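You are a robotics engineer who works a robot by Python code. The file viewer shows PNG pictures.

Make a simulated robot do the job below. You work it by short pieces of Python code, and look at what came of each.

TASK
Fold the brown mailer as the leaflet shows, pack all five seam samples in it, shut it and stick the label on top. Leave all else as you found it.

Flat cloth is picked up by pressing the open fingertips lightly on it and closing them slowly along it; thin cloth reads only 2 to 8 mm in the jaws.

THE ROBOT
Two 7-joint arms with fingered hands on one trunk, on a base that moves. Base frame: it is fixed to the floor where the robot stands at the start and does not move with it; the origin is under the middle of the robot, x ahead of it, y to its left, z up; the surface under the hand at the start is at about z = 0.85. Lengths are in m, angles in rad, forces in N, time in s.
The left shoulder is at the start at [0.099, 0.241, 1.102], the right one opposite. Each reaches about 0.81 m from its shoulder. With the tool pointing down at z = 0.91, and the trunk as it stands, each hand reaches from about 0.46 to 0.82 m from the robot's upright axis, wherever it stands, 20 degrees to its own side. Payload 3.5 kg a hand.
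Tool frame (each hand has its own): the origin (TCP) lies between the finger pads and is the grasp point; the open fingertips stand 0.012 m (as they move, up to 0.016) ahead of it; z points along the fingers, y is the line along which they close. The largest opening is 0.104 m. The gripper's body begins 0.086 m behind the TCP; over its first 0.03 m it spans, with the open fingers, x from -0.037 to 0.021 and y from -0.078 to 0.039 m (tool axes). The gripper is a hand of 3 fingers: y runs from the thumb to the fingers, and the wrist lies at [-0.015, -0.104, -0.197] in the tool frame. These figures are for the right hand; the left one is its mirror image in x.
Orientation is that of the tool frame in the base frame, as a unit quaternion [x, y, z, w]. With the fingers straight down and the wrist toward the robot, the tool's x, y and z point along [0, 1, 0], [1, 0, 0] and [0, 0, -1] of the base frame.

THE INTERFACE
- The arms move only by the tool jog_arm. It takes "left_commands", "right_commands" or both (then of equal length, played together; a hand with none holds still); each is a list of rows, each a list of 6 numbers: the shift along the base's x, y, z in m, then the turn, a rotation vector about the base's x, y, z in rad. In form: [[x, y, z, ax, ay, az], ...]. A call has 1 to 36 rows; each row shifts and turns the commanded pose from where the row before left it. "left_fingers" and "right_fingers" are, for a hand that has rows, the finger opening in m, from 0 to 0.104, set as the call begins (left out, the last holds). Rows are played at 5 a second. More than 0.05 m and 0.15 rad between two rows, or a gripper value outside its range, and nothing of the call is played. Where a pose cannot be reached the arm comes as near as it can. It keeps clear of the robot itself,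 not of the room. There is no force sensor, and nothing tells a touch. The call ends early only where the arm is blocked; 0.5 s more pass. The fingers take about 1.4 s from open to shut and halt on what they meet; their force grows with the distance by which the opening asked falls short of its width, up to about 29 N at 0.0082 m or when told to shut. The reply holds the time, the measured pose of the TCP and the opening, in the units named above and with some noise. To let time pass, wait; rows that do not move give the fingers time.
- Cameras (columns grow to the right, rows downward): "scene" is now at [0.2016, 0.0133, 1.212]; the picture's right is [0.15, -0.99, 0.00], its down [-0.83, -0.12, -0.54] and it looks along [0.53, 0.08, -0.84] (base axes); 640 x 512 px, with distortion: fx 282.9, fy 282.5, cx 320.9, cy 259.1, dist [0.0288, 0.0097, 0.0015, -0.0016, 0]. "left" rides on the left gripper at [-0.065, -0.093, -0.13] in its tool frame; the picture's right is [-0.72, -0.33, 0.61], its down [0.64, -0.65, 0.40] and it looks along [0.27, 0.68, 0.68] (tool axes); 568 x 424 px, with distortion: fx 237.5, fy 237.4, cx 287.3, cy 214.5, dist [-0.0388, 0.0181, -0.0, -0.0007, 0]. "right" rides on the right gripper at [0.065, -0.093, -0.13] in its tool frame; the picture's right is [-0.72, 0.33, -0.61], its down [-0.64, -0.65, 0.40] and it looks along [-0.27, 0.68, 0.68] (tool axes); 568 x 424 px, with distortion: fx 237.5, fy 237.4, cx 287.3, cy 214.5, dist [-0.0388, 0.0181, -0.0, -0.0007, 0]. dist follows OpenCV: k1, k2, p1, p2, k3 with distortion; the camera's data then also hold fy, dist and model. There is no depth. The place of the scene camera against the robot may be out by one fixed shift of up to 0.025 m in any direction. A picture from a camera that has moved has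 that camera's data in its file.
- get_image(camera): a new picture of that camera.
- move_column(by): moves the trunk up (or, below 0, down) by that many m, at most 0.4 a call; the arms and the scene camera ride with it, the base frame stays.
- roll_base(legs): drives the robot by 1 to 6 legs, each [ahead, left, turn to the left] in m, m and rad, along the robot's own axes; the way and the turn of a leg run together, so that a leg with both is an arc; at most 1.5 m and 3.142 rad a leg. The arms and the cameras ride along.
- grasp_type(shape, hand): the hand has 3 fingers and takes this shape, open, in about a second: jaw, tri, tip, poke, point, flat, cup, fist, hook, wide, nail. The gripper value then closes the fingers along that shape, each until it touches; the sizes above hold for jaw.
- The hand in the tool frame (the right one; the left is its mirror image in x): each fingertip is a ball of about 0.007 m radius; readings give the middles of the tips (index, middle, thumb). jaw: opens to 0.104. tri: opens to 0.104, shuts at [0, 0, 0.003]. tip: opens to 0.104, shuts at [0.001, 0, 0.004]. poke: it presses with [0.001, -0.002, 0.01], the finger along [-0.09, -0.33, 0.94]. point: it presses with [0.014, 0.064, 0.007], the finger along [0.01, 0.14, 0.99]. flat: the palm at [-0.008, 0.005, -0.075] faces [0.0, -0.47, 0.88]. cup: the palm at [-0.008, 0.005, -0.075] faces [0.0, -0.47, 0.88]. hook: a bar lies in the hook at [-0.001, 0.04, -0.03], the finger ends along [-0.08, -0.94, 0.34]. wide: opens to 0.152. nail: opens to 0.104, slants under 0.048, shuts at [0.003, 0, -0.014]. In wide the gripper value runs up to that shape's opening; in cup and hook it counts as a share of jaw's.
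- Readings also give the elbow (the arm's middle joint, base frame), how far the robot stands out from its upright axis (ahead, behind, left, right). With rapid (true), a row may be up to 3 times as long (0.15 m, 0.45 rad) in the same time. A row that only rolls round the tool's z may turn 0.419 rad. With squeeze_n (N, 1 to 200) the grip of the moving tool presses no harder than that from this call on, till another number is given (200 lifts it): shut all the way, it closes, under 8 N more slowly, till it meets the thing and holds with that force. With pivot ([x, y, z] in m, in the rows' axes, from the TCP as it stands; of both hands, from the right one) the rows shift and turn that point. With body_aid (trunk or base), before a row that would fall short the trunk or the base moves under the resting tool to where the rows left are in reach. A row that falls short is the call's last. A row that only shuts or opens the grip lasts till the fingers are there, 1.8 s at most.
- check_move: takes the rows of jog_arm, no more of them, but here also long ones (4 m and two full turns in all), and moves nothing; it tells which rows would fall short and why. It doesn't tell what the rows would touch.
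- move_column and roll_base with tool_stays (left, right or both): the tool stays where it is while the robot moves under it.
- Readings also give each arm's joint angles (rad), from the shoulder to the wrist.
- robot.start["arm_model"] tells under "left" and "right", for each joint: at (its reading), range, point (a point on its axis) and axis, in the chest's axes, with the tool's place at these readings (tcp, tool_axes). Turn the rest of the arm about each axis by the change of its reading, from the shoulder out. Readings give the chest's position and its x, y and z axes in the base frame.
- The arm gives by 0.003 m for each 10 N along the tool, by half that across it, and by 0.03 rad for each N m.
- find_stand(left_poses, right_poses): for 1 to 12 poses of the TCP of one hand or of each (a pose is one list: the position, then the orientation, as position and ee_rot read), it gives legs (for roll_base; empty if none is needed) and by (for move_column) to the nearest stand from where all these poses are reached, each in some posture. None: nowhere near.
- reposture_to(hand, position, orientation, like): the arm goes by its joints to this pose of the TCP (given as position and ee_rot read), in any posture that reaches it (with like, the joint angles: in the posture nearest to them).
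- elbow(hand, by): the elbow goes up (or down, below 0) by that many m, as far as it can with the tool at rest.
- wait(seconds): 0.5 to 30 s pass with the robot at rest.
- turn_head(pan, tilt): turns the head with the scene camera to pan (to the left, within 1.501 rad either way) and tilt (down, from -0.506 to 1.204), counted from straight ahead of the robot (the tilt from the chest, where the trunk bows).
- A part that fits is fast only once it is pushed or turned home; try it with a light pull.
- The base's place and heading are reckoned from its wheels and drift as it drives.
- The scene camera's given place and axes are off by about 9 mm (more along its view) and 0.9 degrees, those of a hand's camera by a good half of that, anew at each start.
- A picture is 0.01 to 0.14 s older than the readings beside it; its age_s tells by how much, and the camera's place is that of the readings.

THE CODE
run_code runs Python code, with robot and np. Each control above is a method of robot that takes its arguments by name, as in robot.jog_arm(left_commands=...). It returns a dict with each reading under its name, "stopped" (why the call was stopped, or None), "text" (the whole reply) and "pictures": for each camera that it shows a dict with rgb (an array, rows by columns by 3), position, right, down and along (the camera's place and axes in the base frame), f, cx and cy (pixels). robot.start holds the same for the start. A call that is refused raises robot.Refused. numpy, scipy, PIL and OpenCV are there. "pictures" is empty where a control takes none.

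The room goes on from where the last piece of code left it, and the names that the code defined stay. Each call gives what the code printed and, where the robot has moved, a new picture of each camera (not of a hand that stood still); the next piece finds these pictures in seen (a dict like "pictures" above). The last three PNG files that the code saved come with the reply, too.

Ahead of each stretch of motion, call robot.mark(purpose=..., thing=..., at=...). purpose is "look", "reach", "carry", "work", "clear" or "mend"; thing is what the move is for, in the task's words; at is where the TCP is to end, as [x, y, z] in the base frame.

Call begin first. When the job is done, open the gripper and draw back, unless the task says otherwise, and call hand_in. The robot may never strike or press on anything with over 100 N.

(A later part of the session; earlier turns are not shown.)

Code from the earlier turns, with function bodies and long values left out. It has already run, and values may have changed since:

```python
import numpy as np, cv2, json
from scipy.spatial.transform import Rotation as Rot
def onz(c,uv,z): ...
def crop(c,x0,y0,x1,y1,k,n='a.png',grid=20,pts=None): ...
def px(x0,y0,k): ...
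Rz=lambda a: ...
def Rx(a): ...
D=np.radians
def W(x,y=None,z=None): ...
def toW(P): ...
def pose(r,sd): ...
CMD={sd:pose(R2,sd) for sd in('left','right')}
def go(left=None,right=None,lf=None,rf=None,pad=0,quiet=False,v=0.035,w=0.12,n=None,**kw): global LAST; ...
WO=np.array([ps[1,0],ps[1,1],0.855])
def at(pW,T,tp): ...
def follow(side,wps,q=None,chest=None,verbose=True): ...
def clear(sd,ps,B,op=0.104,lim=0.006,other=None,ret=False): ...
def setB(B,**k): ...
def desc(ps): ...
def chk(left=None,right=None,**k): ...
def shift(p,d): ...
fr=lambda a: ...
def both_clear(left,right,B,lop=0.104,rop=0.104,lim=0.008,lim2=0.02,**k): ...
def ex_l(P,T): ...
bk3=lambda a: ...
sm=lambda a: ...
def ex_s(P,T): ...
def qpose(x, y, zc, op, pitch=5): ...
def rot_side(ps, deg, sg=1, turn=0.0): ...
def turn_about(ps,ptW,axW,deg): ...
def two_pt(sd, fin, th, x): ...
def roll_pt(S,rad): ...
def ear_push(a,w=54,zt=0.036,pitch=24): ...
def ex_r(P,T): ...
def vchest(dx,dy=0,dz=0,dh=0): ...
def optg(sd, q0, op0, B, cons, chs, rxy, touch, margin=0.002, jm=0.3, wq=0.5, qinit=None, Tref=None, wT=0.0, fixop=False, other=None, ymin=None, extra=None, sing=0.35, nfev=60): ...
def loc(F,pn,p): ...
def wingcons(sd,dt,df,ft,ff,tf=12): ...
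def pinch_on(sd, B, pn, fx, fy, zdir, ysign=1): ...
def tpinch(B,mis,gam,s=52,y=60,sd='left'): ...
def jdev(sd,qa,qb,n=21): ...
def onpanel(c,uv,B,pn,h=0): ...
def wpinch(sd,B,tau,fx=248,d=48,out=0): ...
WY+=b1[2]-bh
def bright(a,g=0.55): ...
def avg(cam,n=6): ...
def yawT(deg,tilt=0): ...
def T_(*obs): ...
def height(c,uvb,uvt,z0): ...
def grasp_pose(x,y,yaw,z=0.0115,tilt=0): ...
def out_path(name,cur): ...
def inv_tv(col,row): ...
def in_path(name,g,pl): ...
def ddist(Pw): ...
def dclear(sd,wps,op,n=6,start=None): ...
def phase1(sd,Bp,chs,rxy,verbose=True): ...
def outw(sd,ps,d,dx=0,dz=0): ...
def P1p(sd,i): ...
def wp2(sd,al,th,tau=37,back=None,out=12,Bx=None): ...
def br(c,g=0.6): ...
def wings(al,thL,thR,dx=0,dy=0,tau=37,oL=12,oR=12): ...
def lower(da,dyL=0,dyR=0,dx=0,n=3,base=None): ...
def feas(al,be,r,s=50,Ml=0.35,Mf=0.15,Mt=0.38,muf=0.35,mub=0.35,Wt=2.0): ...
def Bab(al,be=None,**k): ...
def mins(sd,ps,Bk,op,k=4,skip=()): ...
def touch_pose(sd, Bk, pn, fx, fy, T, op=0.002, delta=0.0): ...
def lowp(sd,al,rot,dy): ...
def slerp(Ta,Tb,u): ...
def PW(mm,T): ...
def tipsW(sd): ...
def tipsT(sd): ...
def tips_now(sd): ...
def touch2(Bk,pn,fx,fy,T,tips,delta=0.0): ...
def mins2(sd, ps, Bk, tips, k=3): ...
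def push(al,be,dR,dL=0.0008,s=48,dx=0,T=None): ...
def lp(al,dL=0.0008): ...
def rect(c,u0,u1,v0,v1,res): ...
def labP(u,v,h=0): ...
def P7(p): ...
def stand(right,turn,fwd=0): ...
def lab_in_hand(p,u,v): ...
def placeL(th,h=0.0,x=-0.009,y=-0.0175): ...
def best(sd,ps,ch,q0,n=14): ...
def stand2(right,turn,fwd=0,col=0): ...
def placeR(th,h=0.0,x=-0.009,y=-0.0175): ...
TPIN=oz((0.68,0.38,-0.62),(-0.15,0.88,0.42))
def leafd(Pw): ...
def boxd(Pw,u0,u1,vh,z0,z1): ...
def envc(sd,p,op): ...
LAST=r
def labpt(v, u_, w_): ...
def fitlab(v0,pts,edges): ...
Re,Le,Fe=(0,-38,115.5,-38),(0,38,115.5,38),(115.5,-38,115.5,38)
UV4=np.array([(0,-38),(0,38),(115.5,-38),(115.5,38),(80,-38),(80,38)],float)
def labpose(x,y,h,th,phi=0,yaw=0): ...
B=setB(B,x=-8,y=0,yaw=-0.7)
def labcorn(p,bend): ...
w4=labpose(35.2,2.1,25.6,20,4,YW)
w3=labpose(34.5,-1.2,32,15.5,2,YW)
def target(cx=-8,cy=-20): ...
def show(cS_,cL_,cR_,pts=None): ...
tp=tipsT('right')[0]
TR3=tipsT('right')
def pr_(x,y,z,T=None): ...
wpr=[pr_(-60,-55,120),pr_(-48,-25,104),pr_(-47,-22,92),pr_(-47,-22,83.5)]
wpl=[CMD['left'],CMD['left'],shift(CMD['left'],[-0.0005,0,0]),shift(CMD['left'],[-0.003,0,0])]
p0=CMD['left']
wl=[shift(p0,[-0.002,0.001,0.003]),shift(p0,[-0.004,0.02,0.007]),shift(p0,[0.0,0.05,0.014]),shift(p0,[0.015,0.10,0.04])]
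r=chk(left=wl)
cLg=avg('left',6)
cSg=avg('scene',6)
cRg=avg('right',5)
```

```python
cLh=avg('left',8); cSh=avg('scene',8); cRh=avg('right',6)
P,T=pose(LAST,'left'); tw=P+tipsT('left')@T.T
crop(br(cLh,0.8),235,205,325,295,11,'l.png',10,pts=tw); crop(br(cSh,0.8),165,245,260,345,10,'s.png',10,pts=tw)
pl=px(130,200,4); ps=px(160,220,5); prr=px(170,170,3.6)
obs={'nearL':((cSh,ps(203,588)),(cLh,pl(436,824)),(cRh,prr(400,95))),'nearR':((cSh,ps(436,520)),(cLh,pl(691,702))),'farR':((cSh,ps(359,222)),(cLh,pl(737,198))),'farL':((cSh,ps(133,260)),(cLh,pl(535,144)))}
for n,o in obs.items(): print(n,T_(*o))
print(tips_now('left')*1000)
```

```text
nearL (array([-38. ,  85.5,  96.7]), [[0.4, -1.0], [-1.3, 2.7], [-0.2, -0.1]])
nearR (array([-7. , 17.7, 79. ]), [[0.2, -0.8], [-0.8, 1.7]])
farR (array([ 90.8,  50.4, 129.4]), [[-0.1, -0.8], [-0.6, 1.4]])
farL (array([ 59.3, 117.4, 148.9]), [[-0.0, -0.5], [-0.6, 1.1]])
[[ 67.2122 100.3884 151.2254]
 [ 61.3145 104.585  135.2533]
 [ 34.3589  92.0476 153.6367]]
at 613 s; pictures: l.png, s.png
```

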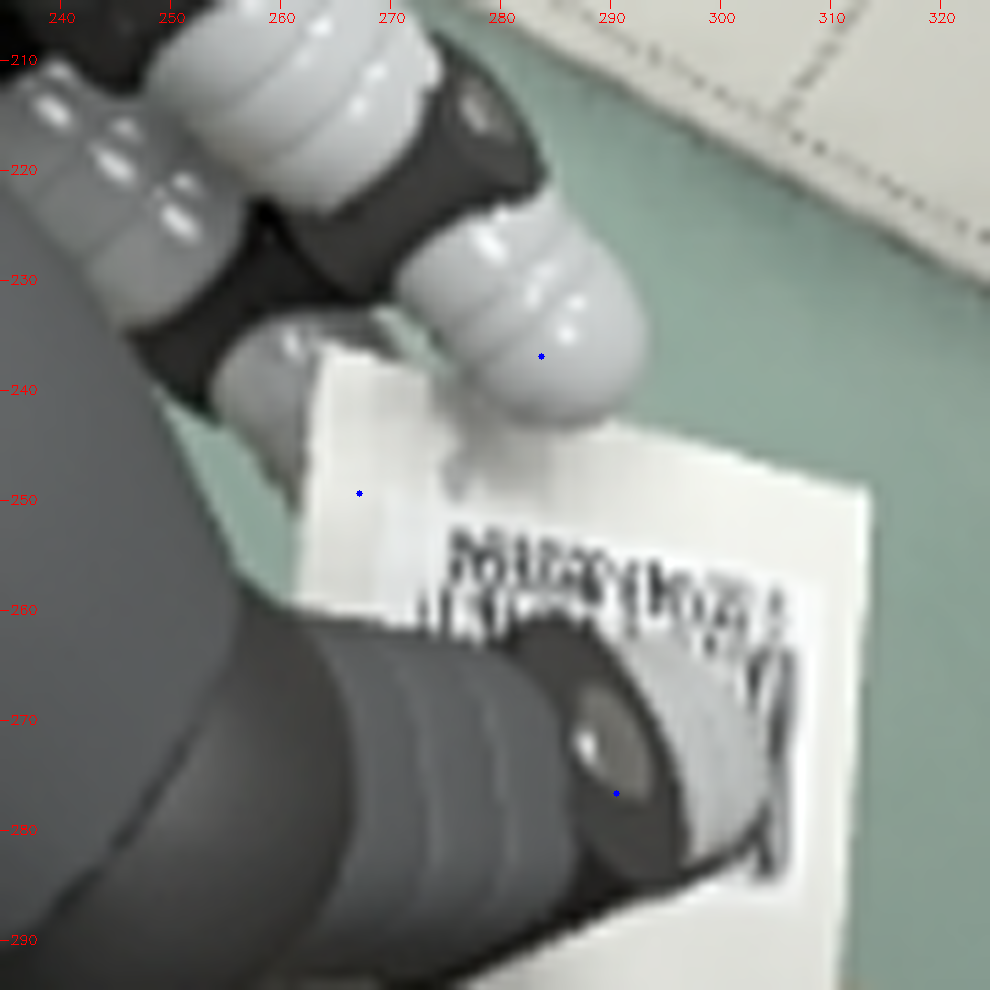

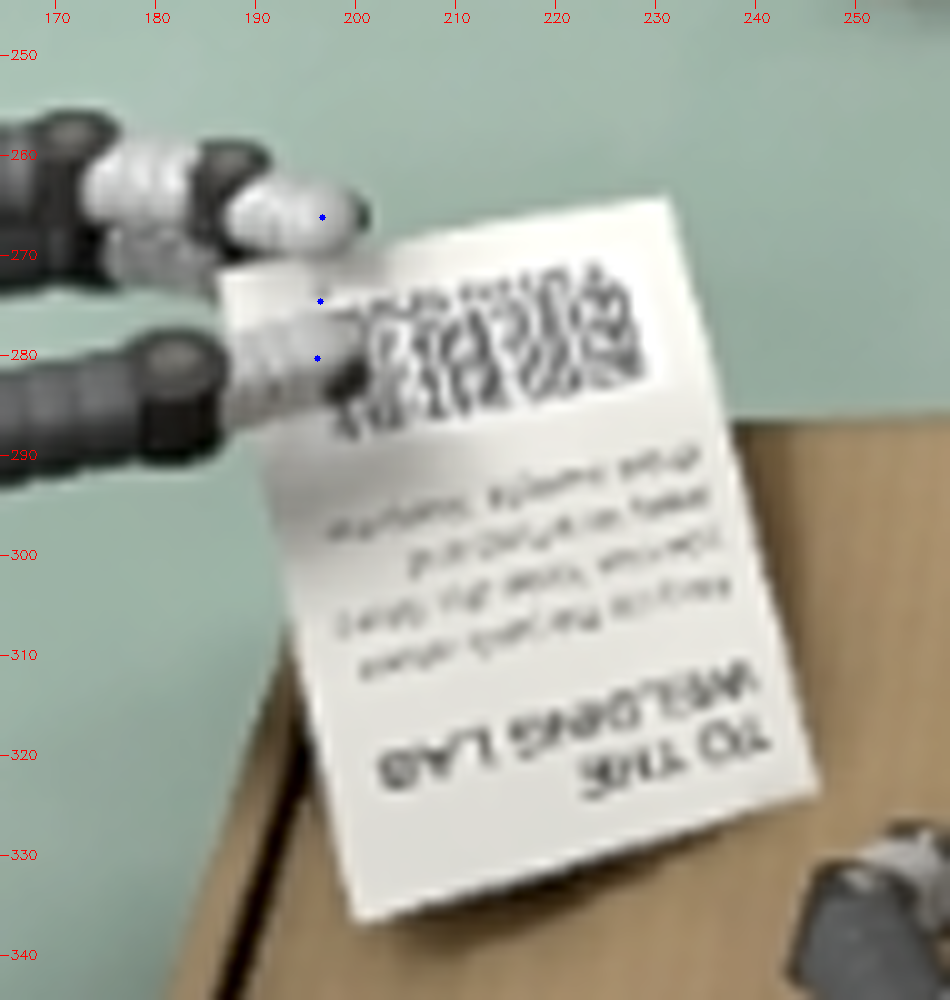

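```python
robot.mark(purpose='mend',thing='label: grip it again',at=CMD['left'][0].tolist())
p0=CMD['left']
go(left=[shift(p0,[0.003,0,0.001]),shift(p0,[0.006,0,0.003])],right=[pr_(-50,-30,103),pr_(-62,-75,118)],lf=0.0,v=0.014,pad=2)
cLh=avg('left',6); cSh=avg('scene',6); cRh=avg('right',5)
show(cSh,cLh,cRh); crop(br(cRh,0.8),170,130,440,384,3.6,'r.png',10,pts=W(target()))
```

```text
left wide w 0.0045 TCP [ 56.7 102.4 153.4] err [ 0.9 -0.5  0.2] rot [ 0.   0.1 -0.3] q [-0.9   0.27  0.79  2.32  1.48 -0.53  0.84]
   tipsW [[62.6, 99.0, 155.4], [65.2, 106.5, 139.8], [53.4, 100.4, 152.9]] tool [[-4.4, 3.8, 4.1], [10.5, 12.6, 1.8], [1.2, -3.5, 1.2]]
right jaw w 0.0 TCP [-58.6 -72.4 124.4] err [0.7 1.9 0.2] rot [ 0.1 -0.   0.1] q [ 0.72  0.22 -1.29  1.86  1.21 -0.54 -1.29]
   tipsW [[-61.2, -73.1, 118.2], [-48.0, -68.7, 132.2], [-56.8, -70.3, 127.1]] tool [[5.9, -2.9, 1.8], [-12.1, 5.1, 3.8], [-2.7, 2.7, 0.4]]
at 615 s; pictures: scene, right, left, s.png, l.png, r.png
```

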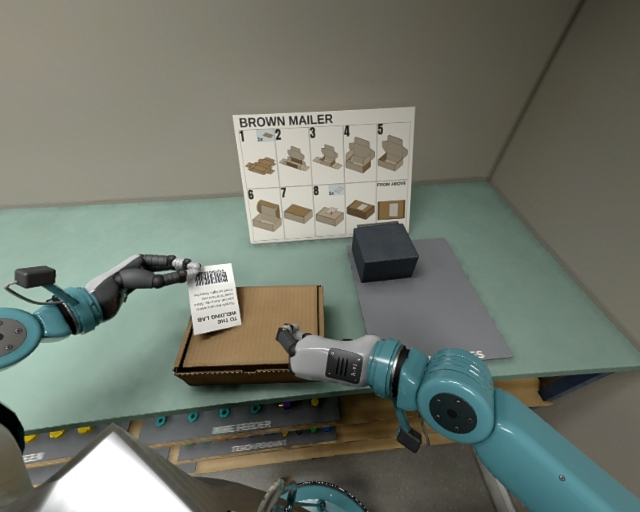

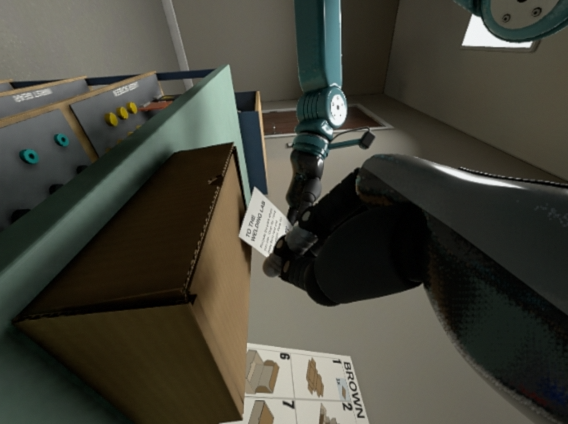

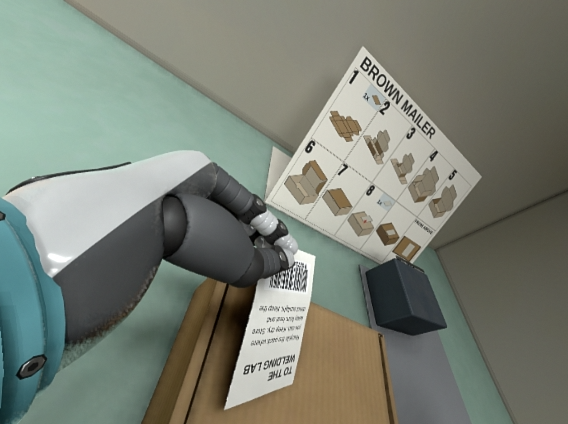

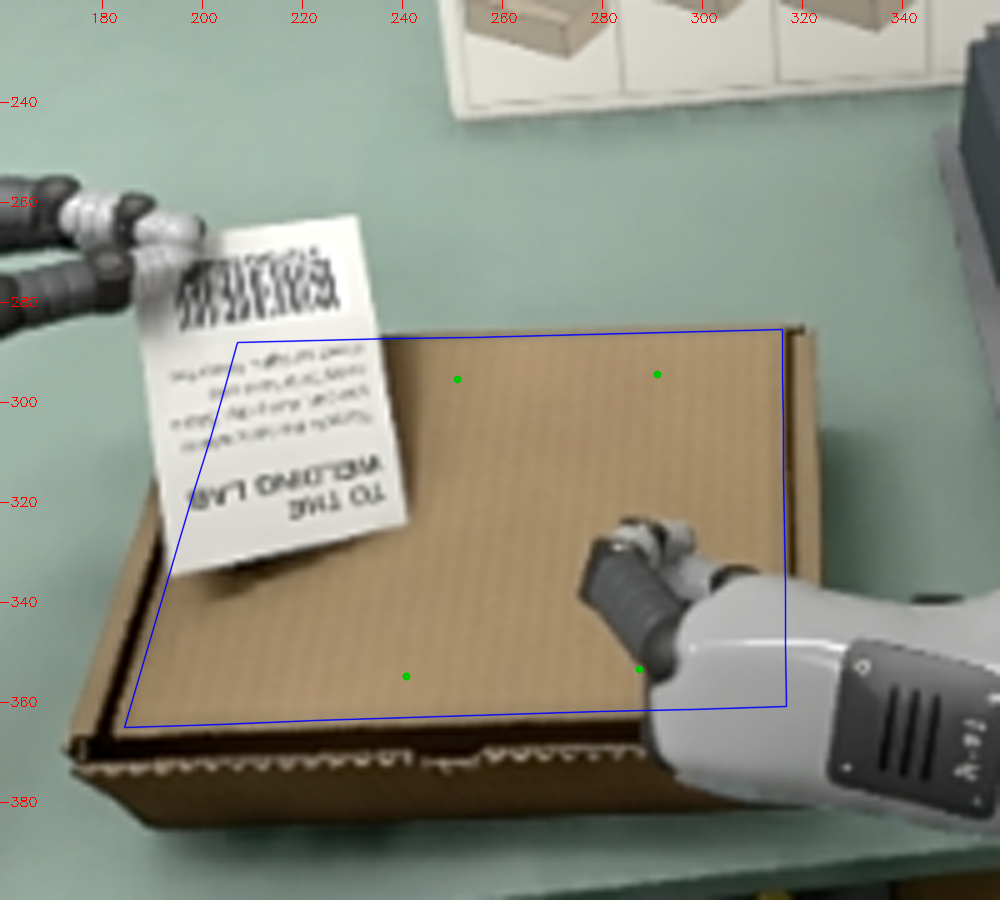

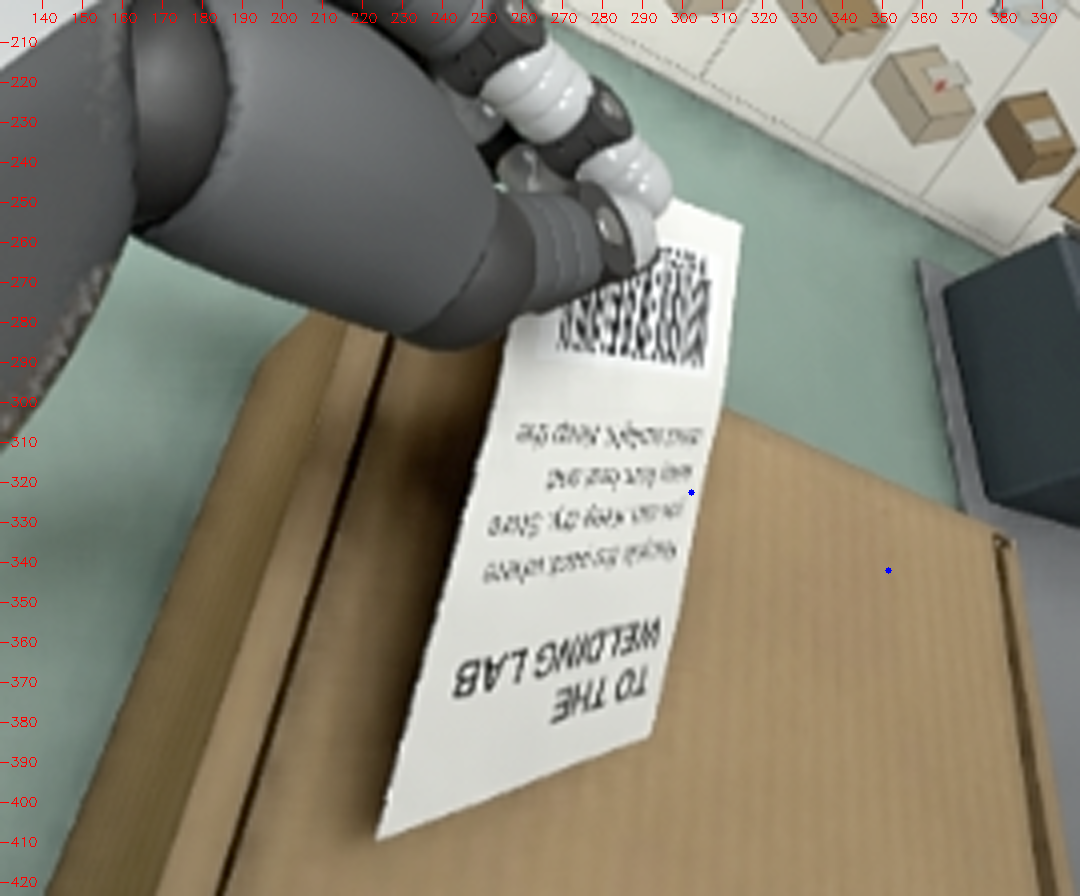

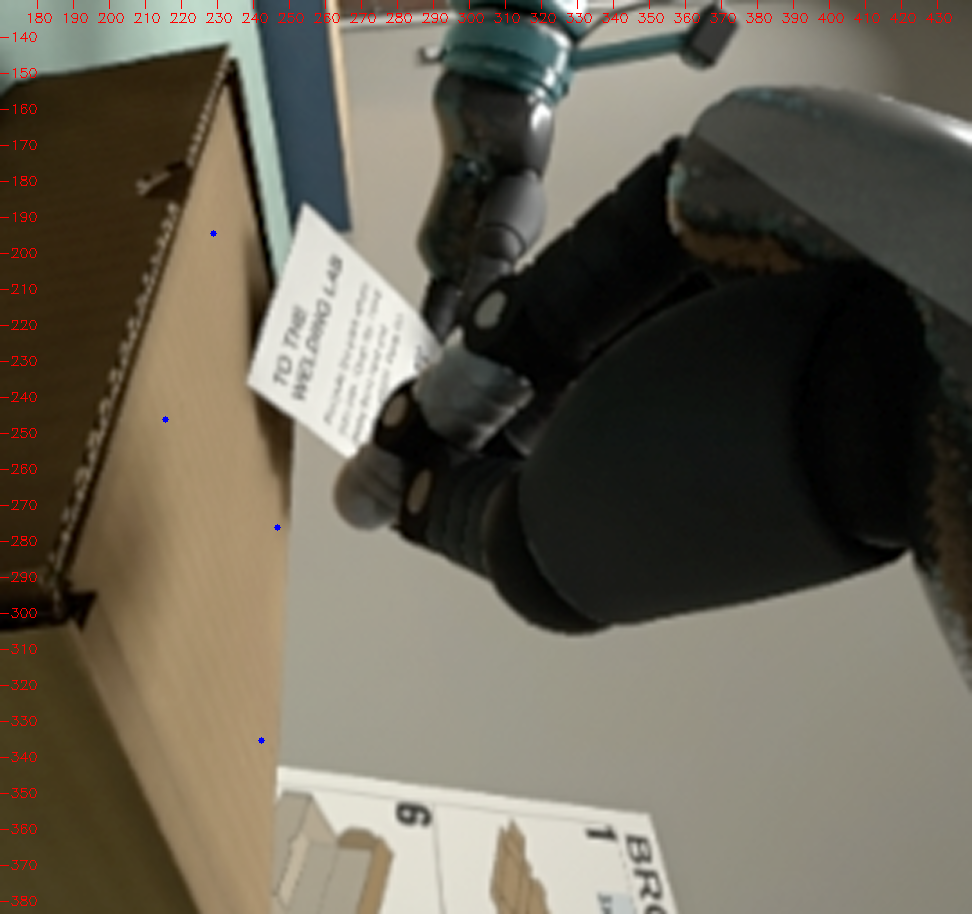

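```python
prr=px(170,130,3.6)
obs={'nearL':((cSh,ps(170,577)),(cLh,pl(375,841)),(cRh,prr(303,202))),'nearR':((cSh,ps(411,524)),(cLh,pl(651,735)),(cRh,prr(247,383))),'farR':((cSh,ps(359,214)),(cLh,pl(743,224)))}
for n,o in obs.items(): print(n,T_(*o))
vl3=fitlab(np.r_[60,100,145,0.2,-0.4,0.25,-3],[(c_,u_,w_,uv) for n,(u_,w_) in dict(nearL=(0,38),nearR=(0,-38),farR=(115.5,-38)).items() for c_,uv in obs[n]],[(cLh,Re,pl(723,407)),(cLh,Le,pl(500,380)),(cLh,Le,pl(440,605)),(cLh,Fe,pl(675,198)),(cSh,Le,ps(138,335)),(cSh,Fe,ps(210,229)),(cSh,Re,ps(381,338)),(cRh,Le,prr(440,335)),(cRh,Re,prr(350,456))])
print((labpt(vl3,UV4[:,0],UV4[:,1])*1000).round(1))
Rw=Rot.from_rotvec(vl3[3:6]).as_matrix(); print(Rot.from_matrix(Rw).as_euler('ZYX',degrees=True))
print([((t*1000-vl3[:3])@Rw+[109,26,0]).round(1) for t in tips_now('left')])
crop(br(cLh,0.8),235,205,325,295,11,'l.png',10)
```

```text
nearL (array([-33.6,  95.5,  97.3]), [[0.9, -1.2], [-2.8, 3.4], [0.2, -0.0]])
nearR (array([-7.1, 26. , 78.2]), [[0.3, -1.3], [-1.4, 2.9], [0.0, 0.3]])
farR (array([ 91.7,  49. , 132.9]), [[-0.1, -1.0], [-0.8, 1.7]])
[ 63.97 105.31 148.3    0.32  -0.35   0.32 -10.22] [ 1.3 -2.  -0.9  1.4  0.9  0.9  0.1 -2.1 -1.4  0.8  0.8  0.9 -0.4 -1.8  0.   0.3 -0.1  0.1  0.5  0.9 -1.2 -1.1 -0.3 -0.5 -0.  -1.3]
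[[ -5.7  26.5  78.7]
 [-32.6  94.9  98.1]
 [ 92.4  49.3 134.5]
 [ 65.5 117.7 153.8]
 [ 60.7  40.6 121.1]
 [ 33.8 109.  140.4]]
[ 15.3037 -22.1804  15.9476]
[array([108.9,  22.6,   8.9]), array([107.2,  24.5,  -8.3]), array([100.1,  26.5,   8.8])]
at 615 s; pictures: l.png
```

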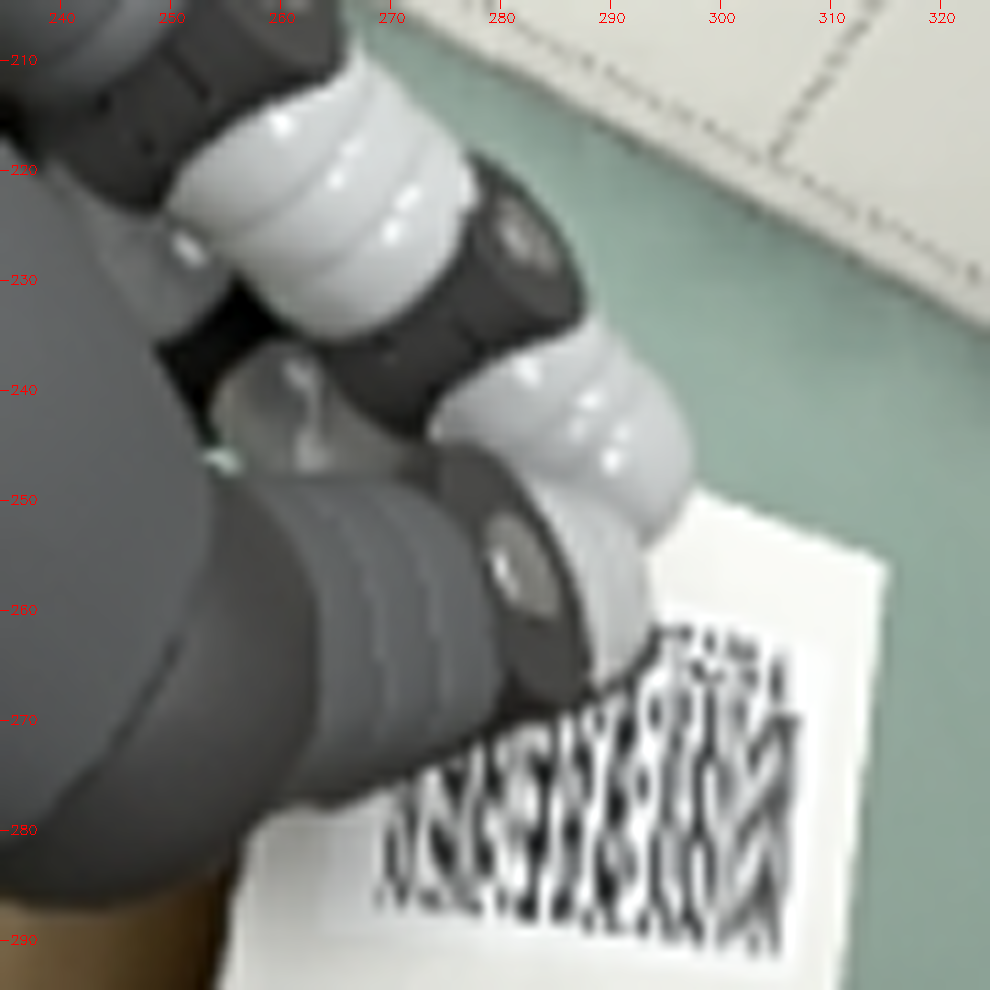

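```python
P,T=pose(LAST,'left'); Rl=T.T@Rz(WY)@Rot.from_rotvec(vl3[3:6]).as_matrix(); GP=(W(labpt(vl3,101.,26.))-P)@T; print(GP,Rl.round(2))
B=setB(B,x=-8,y=1,yaw=-0.7)
c1=labpose(46,62,70,15,17,8); c2=labpose(34,8,56,14,10,0); c3=labpose(32,0,50,14,9,-0.7); c4=labpose(35,2,28,18,9,-0.7)
for p,b in ((CMD['left'],-10),(c1,-14),(c2,-17),(c3,-17),(c4,5)): print(desc(p),labcorn(p,b)[[0,1,2,4]].tolist(),mins('left',p,B,0.012,2))
follow('left',[c1,c2,c3,c4]); r=chk(left=[c1,c2,c3,c4])
```

```text
[0.0077 0.0026 0.0013] [[-0.6   0.04 -0.8 ]
 [ 0.79 -0.11 -0.6 ]
 [-0.11 -0.99  0.03]]
('P', [56.0, 103.0, 153.0], 'z', [0.25, -0.93, -0.26], 'y', [0.91, 0.32, -0.27]) [[-6.2, 26.5, 78.7], [-33.5, 94.8, 97.9], [91.8, 50.0, 134.3], [60.2, 41.1, 120.9]] [(48.6, 'stripL', 'mid0'), (50.5, 'lid', 'midT')]
('P', [46.0, 61.0, 159.0], 'z', [0.09, -0.96, -0.25], 'y', [0.92, 0.18, -0.35]) [[-29.3, -5.9, 87.9], [-45.2, 65.9, 106.8], [73.1, 3.4, 138.9], [39.5, -1.3, 128.5]] [(48.3, 'stripL', 'mid2'), (49.2, 'lid', 'mid2')]
('P', [35.0, 7.0, 145.0], 'z', [-0.07, -0.97, -0.22], 'y', [0.88, 0.04, -0.47]) [[-55.4, -48.4, 82.0], [-58.6, 25.3, 100.1], [51.0, -54.1, 123.8], [16.0, -54.1, 117.6]] [(30.9, 'lid', 'mid2'), (33.2, 'back', 'mid2')]
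('P', [33.0, -1.0, 139.0], 'z', [-0.09, -0.97, -0.22], 'y', [0.88, 0.03, -0.48]) [[-59.0, -55.3, 77.5], [-61.0, 18.4, 95.7], [48.0, -62.3, 117.5], [12.9, -61.9, 111.9]] [(24.4, 'lid', 'mid2'), (27.1, 'back', 'mid2')]
('P', [36.0, 1.0, 116.0], 'z', [-0.08, -0.95, -0.29], 'y', [0.88, 0.07, -0.48]) [[-63.2, -59.8, 79.8], [-66.0, 12.5, 103.0], [51.7, -59.1, 91.2], [16.6, -58.6, 85.7]] [(4.9, 'lid', 'mid2'), (7.7, 'back', 'mid2')]
[-0.87  0.38  0.74  2.35  1.46 -0.62  0.97] 0.0001 elbow [-0.34  0.33  0.24] wrist [-0.07  0.24  0.23]
[-0.77  0.5   0.59  2.34  1.38 -0.7   1.12] 0.0002 elbow [-0.29  0.33  0.22] wrist [-0.05  0.2   0.22]
[-0.75  0.5   0.56  2.33  1.35 -0.7   1.14] 0.0 elbow [-0.29  0.33  0.22] wrist [-0.05  0.19  0.22]
[-0.73  0.5   0.52  2.31  1.24 -0.71  1.18] 0.0 elbow [-0.29  0.33  0.22] wrist [-0.05  0.19  0.21]
every row is in reach
at 615 s; pictures: scene
```

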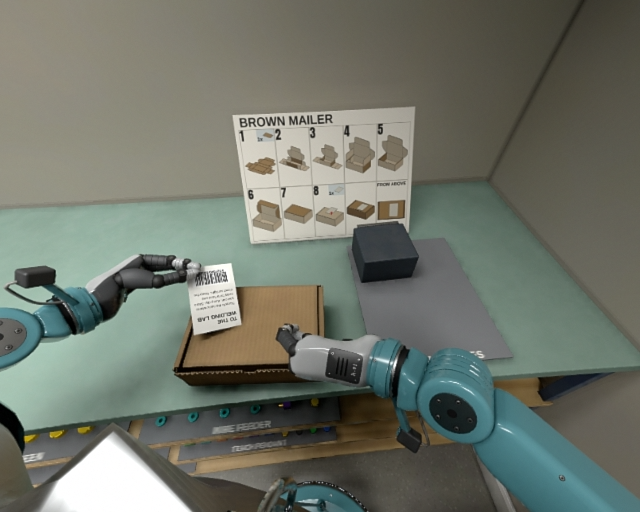

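```python
c2=labpose(34,8,59,14,9,0)
robot.mark(purpose='mend',thing='label: back to its place on the lid',at=c4[0].tolist())
go(left=[c1,c2],v=0.014,w=0.05,pad=1)
cLh=avg('left',6); cSh=avg('scene',6); cRh=avg('right',5)
pts=W(labcorn(pose(LAST,'left'),-17)/1000)
show(cSh,cLh,cRh,pts); crop(br(cRh,0.8),170,130,440,384,3.6,'r.png',10,pts=W(target()))
```

```text
left wide w 0.0045 TCP [ 35.4   6.3 147.7] err [-0.1 -1.   0.2] rot [ 0.1  0.1 -0.1] q [-0.77  0.51  0.6   2.35  1.37 -0.71  1.16]
   tipsW [[40.5, 1.5, 148.7], [41.2, 7.5, 132.3], [31.6, 5.3, 148.1]] tool [[-4.4, 3.8, 4.1], [10.5, 12.6, 1.8], [1.2, -3.5, 1.2]]
right jaw w 0.0 TCP [-58.7 -72.3 124.5] err [0.7 2.  0.3] rot [ 0.1 -0.   0.1] q [ 0.72  0.22 -1.29  1.86  1.21 -0.54 -1.28]
   tipsW [[-61.3, -73.0, 118.3], [-48.1, -68.6, 132.3], [-56.8, -70.2, 127.2]] tool [[5.9, -2.9, 1.8], [-12.1, 5.1, 3.8], [-2.7, 2.7, 0.4]]
at 618 s; pictures: scene, left, s.png, l.png, r.png
```

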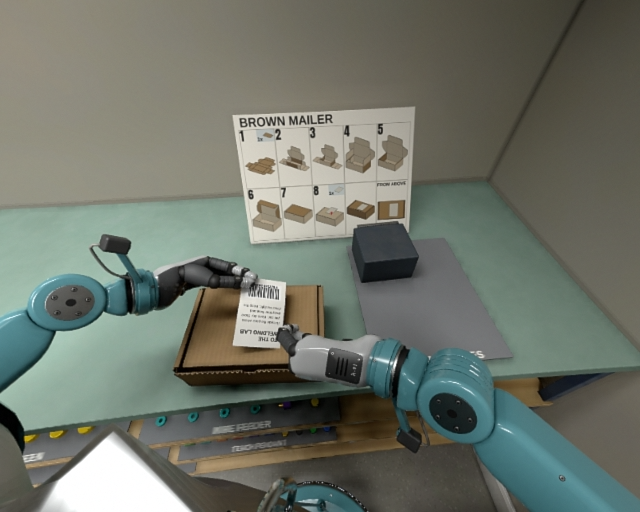

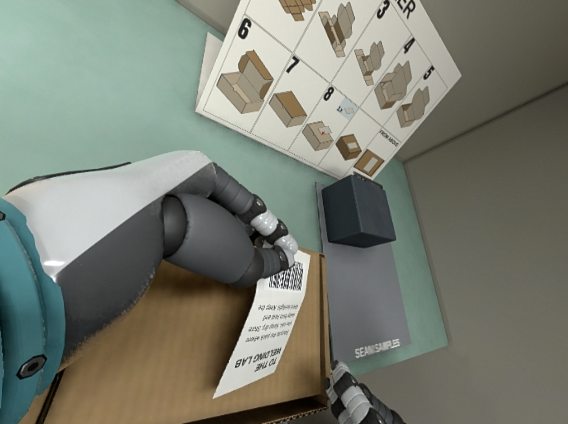

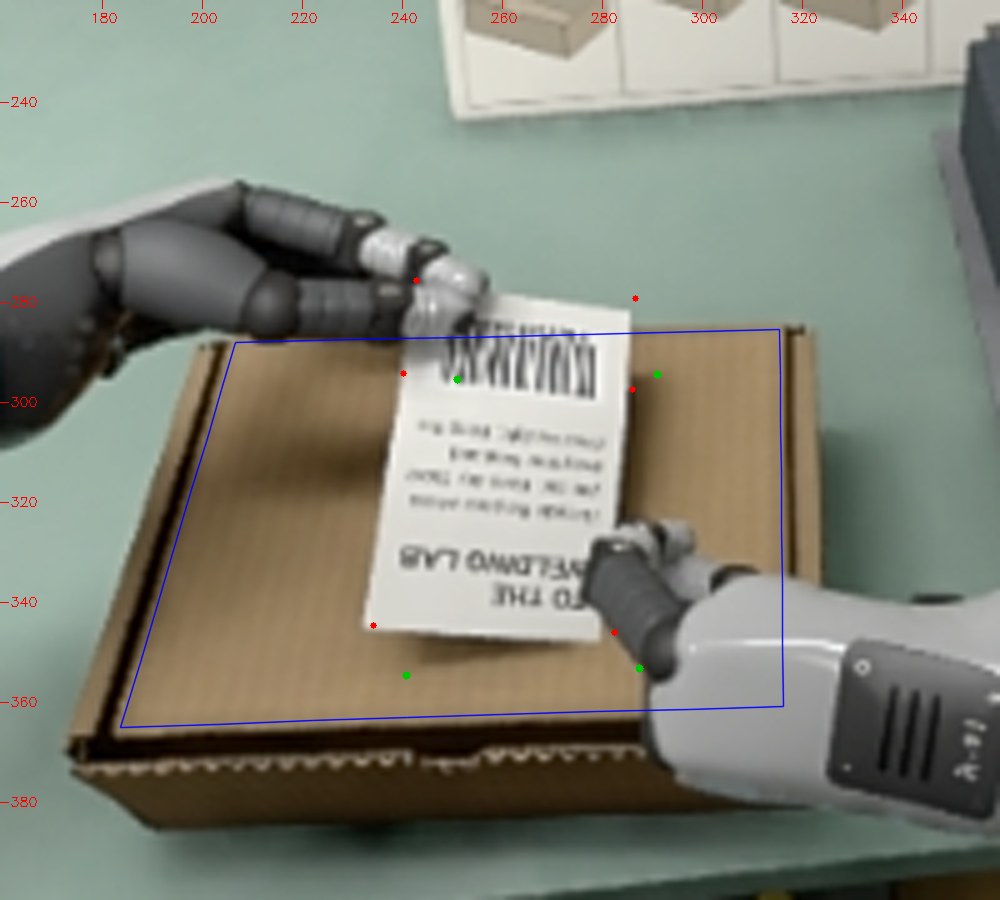

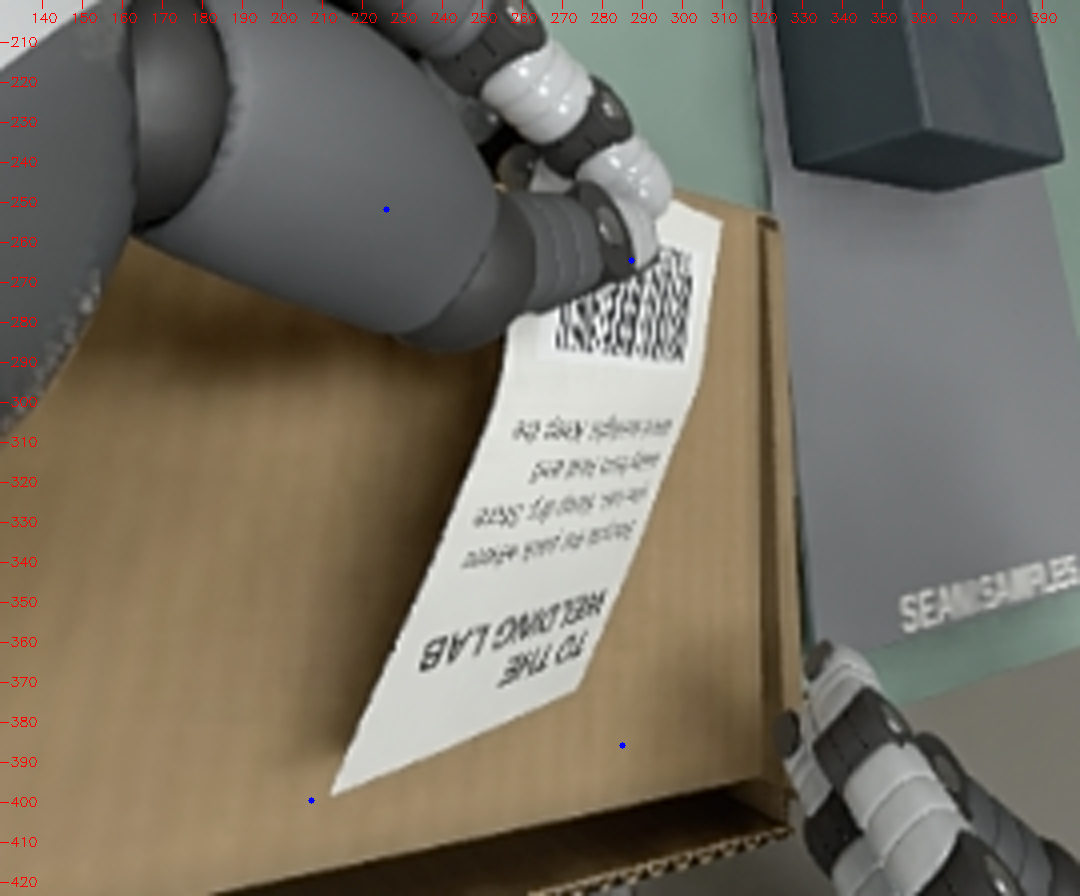

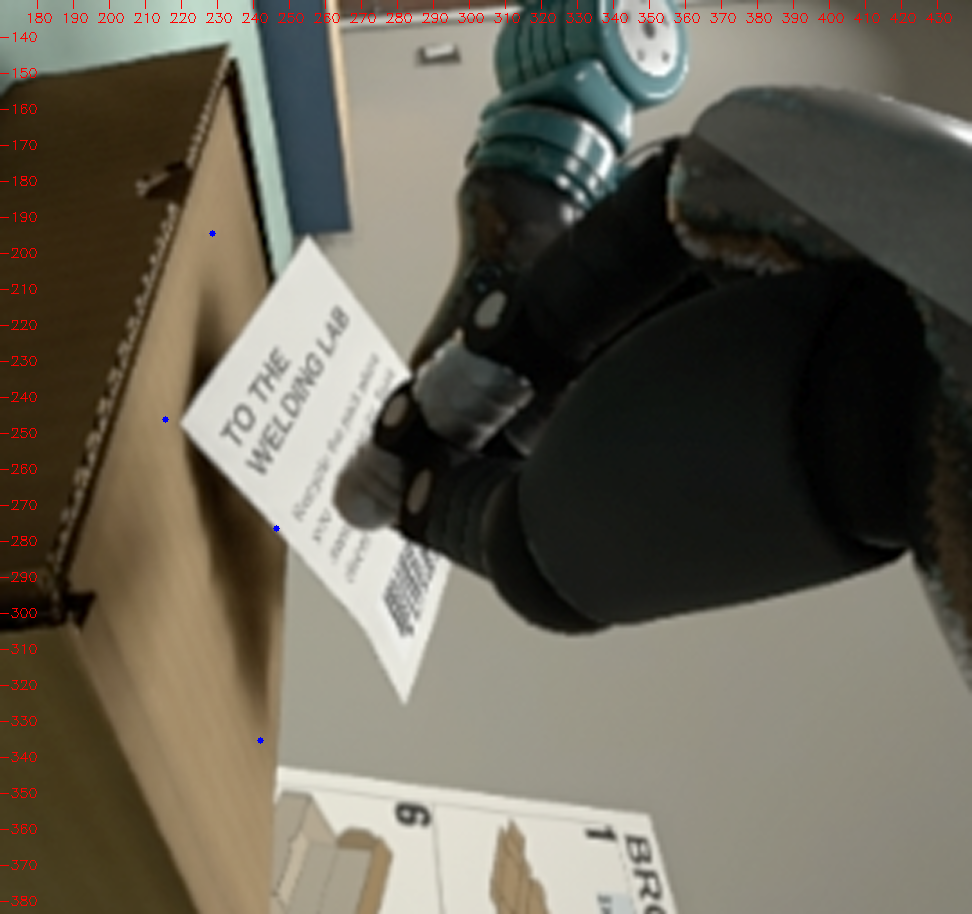

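```python
obs={'nearL':((cSh,ps(363,629)),(cLh,pl(330,797)),(cRh,prr(308,235))),'nearR':((cSh,ps(600,642)),(cLh,pl(577,690)),(cRh,prr(181,426))),'farR':((cSh,ps(631,311)),(cLh,pl(723,221)),(cRh,prr(405,706)))}
for n,o in obs.items(): print(n,T_(*o))
vl4=fitlab(np.r_[42,8,141,0.25,-0.15,0.0,-18],[(c_,u_,w_,uv) for n,(u_,w_) in dict(nearL=(0,38),nearR=(0,-38),farR=(115.5,-38)).items() for c_,uv in obs[n]],[(cLh,Re,pl(697,397)),(cLh,Le,pl(500,395)),(cLh,Le,pl(420,597)),(cLh,Fe,pl(675,198)),(cSh,Le,ps(403,345)),(cSh,Fe,ps(495,293)),(cRh,Le,prr(412,378)),(cRh,Re,prr(360,622)),(cRh,Fe,prr(450,570))])
print((labpt(vl4,UV4[:,0],UV4[:,1])*1000).round(1))
Rw=Rot.from_rotvec(vl4[3:6]).as_matrix(); print(Rot.from_matrix(Rw).as_euler('ZYX',degrees=True))
print([((t*1000-vl4[:3])@Rw+[109,26,0]).round(1) for t in tips_now('left')])
P,T=pose(LAST,'left'); Rl=T.T@Rz(WY)@Rw; GP=(W(labpt(vl4,101.,26.))-P)@T
for n,uv in dict(lidFL=(114,741),sideLfront=(68,749),lidBR=(783,331),sideRback=(814,327),lidBL=(226,345),sideLback=(198,346)).items(): print(n,(toW(np.array(onz(cSh,ps(*uv),WO[2]+(0.079 if n[0]!='s' else 0.082))).reshape(3))*1000).round(1))
c3=labpose(31,-1,48,14,6,-0.7); c4=labpose(35,2,28,18,7,-1.5)
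for p,b in ((c3,-17),(c4,3)): print(desc(p),labcorn(p,b)[[0,1,2,4]].tolist(),mins('left',p,B,0.012,2))
```

```text
nearL (array([-58.7,  27.1, 104. ]), [[0.6, -0.7], [-0.6, 0.4], [-0.2, -0.9]])
nearR (array([-54.3, -44.3,  77.8]), [[0.6, -0.8], [-0.4, 0.6], [-0.4, -1.2]])
farR (array([ 50.8, -52.9, 119.9]), [[0.1, -0.4], [-1.3, 1.0], [0.7, 0.6]])
[ 41.3    6.76 141.39   0.36  -0.17   0.04 -18.63] [ 0.9 -0.8  0.3  0.4  0.  -0.6  0.7 -1.1 -0.1  0.1 -0.3 -0.5  0.2 -1.  -1.   0.   1.2  1.2  0.6 -0.   1.   1.5 -1.1 -0.9  0.3  0.4  0.  -2.3]
[[-53.9 -44.6  77.9]
 [-58.7  26.5 104.2]
 [ 51.8 -53.1 120.3]
 [ 46.9  18.  146.7]
 [ 16.8 -53.3 114.3]
 [ 12.   17.9 140.6]]
[ 0.2607 -9.7507 20.5955]
[array([109.4,  23.6,   8.7]), array([107.4,  23.6,  -8.6]), array([100.6,  27.6,   8.2])]
lidFL [-81.8 107.6  79. ]
sideLfront [-84.7 119.6  82. ]
lidBR [  68.1 -107.2   79. ]
sideRback [  67.4 -119.4   82. ]
lidBL [ 70.5 109.4  79. ]
sideLback [ 68.4 118.6  82. ]
('P', [33.0, -1.0, 136.0], 'z', [-0.12, -0.99, -0.11], 'y', [0.84, -0.05, -0.54]) [[-62.7, -56.3, 80.3], [-63.7, 17.5, 98.6], [46.3, -63.3, 114.6], [11.0, -62.9, 110.9]] [(16.1, 'lid', 'mid2'), (19.4, 'back', 'mid2')]
('P', [37.0, 2.0, 116.0], 'z', [-0.13, -0.98, -0.18], 'y', [0.85, -0.02, -0.52]) [[-64.8, -57.6, 80.5], [-65.8, 14.8, 103.8], [50.2, -59.3, 90.6], [15.0, -58.4, 86.3]] [(-1.1, 'lid', 'mid2'), (1.8, 'back', 'mid2')]
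at 618 s; pictures: none, as the robot has not moved
```

```python
Tc=CMD['left'][1]; Tf=Rz(WY)@Rz(D(-1.0))@Rx(D(4))@Rz(-WY)@Tc
c3=at([0.031,0.001,0.0805+0.046],slerp(Tc,Tf,0.4),GP); c4=at([0.035,0.003,0.0805+0.028],Tf,GP)
for p in (c3,c4): print(desc(p),mins('left',p,B,0.012,2))
go(left=[c3,c4],v=0.006,w=0.035,pad=1)
cLh=avg('left',6); cSh=avg('scene',6); cRh=avg('right',5)
show(cSh,cLh,cRh); crop(br(cRh,0.8),170,130,440,384,3.6,'r.png',10,pts=W(target()))
```

```text
('P', [33.0, 0.0, 134.0], 'z', [-0.09, -0.96, -0.25], 'y', [0.88, 0.05, -0.48]) [(21.1, 'lid', 'mid2'), (24.1, 'back', 'mid2')]
('P', [37.0, 2.0, 116.0], 'z', [-0.1, -0.95, -0.29], 'y', [0.88, 0.06, -0.48]) [(4.6, 'lid', 'mid2'), (7.1, 'back', 'mid2')]
left wide w 0.0045 TCP [ 38.4   0.9 116.5] err [ 1.4 -1.2  0.4] rot [-0.1  0.1 -0. ] q [-0.73  0.52  0.52  2.3   1.27 -0.71  1.16]
   tipsW [[43.4, -4.1, 117.1], [44.3, 3.0, 101.2], [34.6, -0.1, 116.8]] tool [[-4.4, 3.8, 4.1], [10.5, 12.6, 1.8], [1.2, -3.5, 1.2]]
right jaw w 0.0 TCP [-58.7 -72.3 124.5] err [0.7 2.  0.3] rot [ 0.1 -0.   0.1] q [ 0.72  0.22 -1.29  1.86  1.21 -0.54 -1.28]
   tipsW [[-61.3, -73.0, 118.3], [-48.1, -68.6, 132.3], [-56.8, -70.2, 127.2]] tool [[5.9, -2.9, 1.8], [-12.1, 5.1, 3.8], [-2.7, 2.7, 0.4]]
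at 620 s; pictures: scene, left, s.png, l.png, r.png
```

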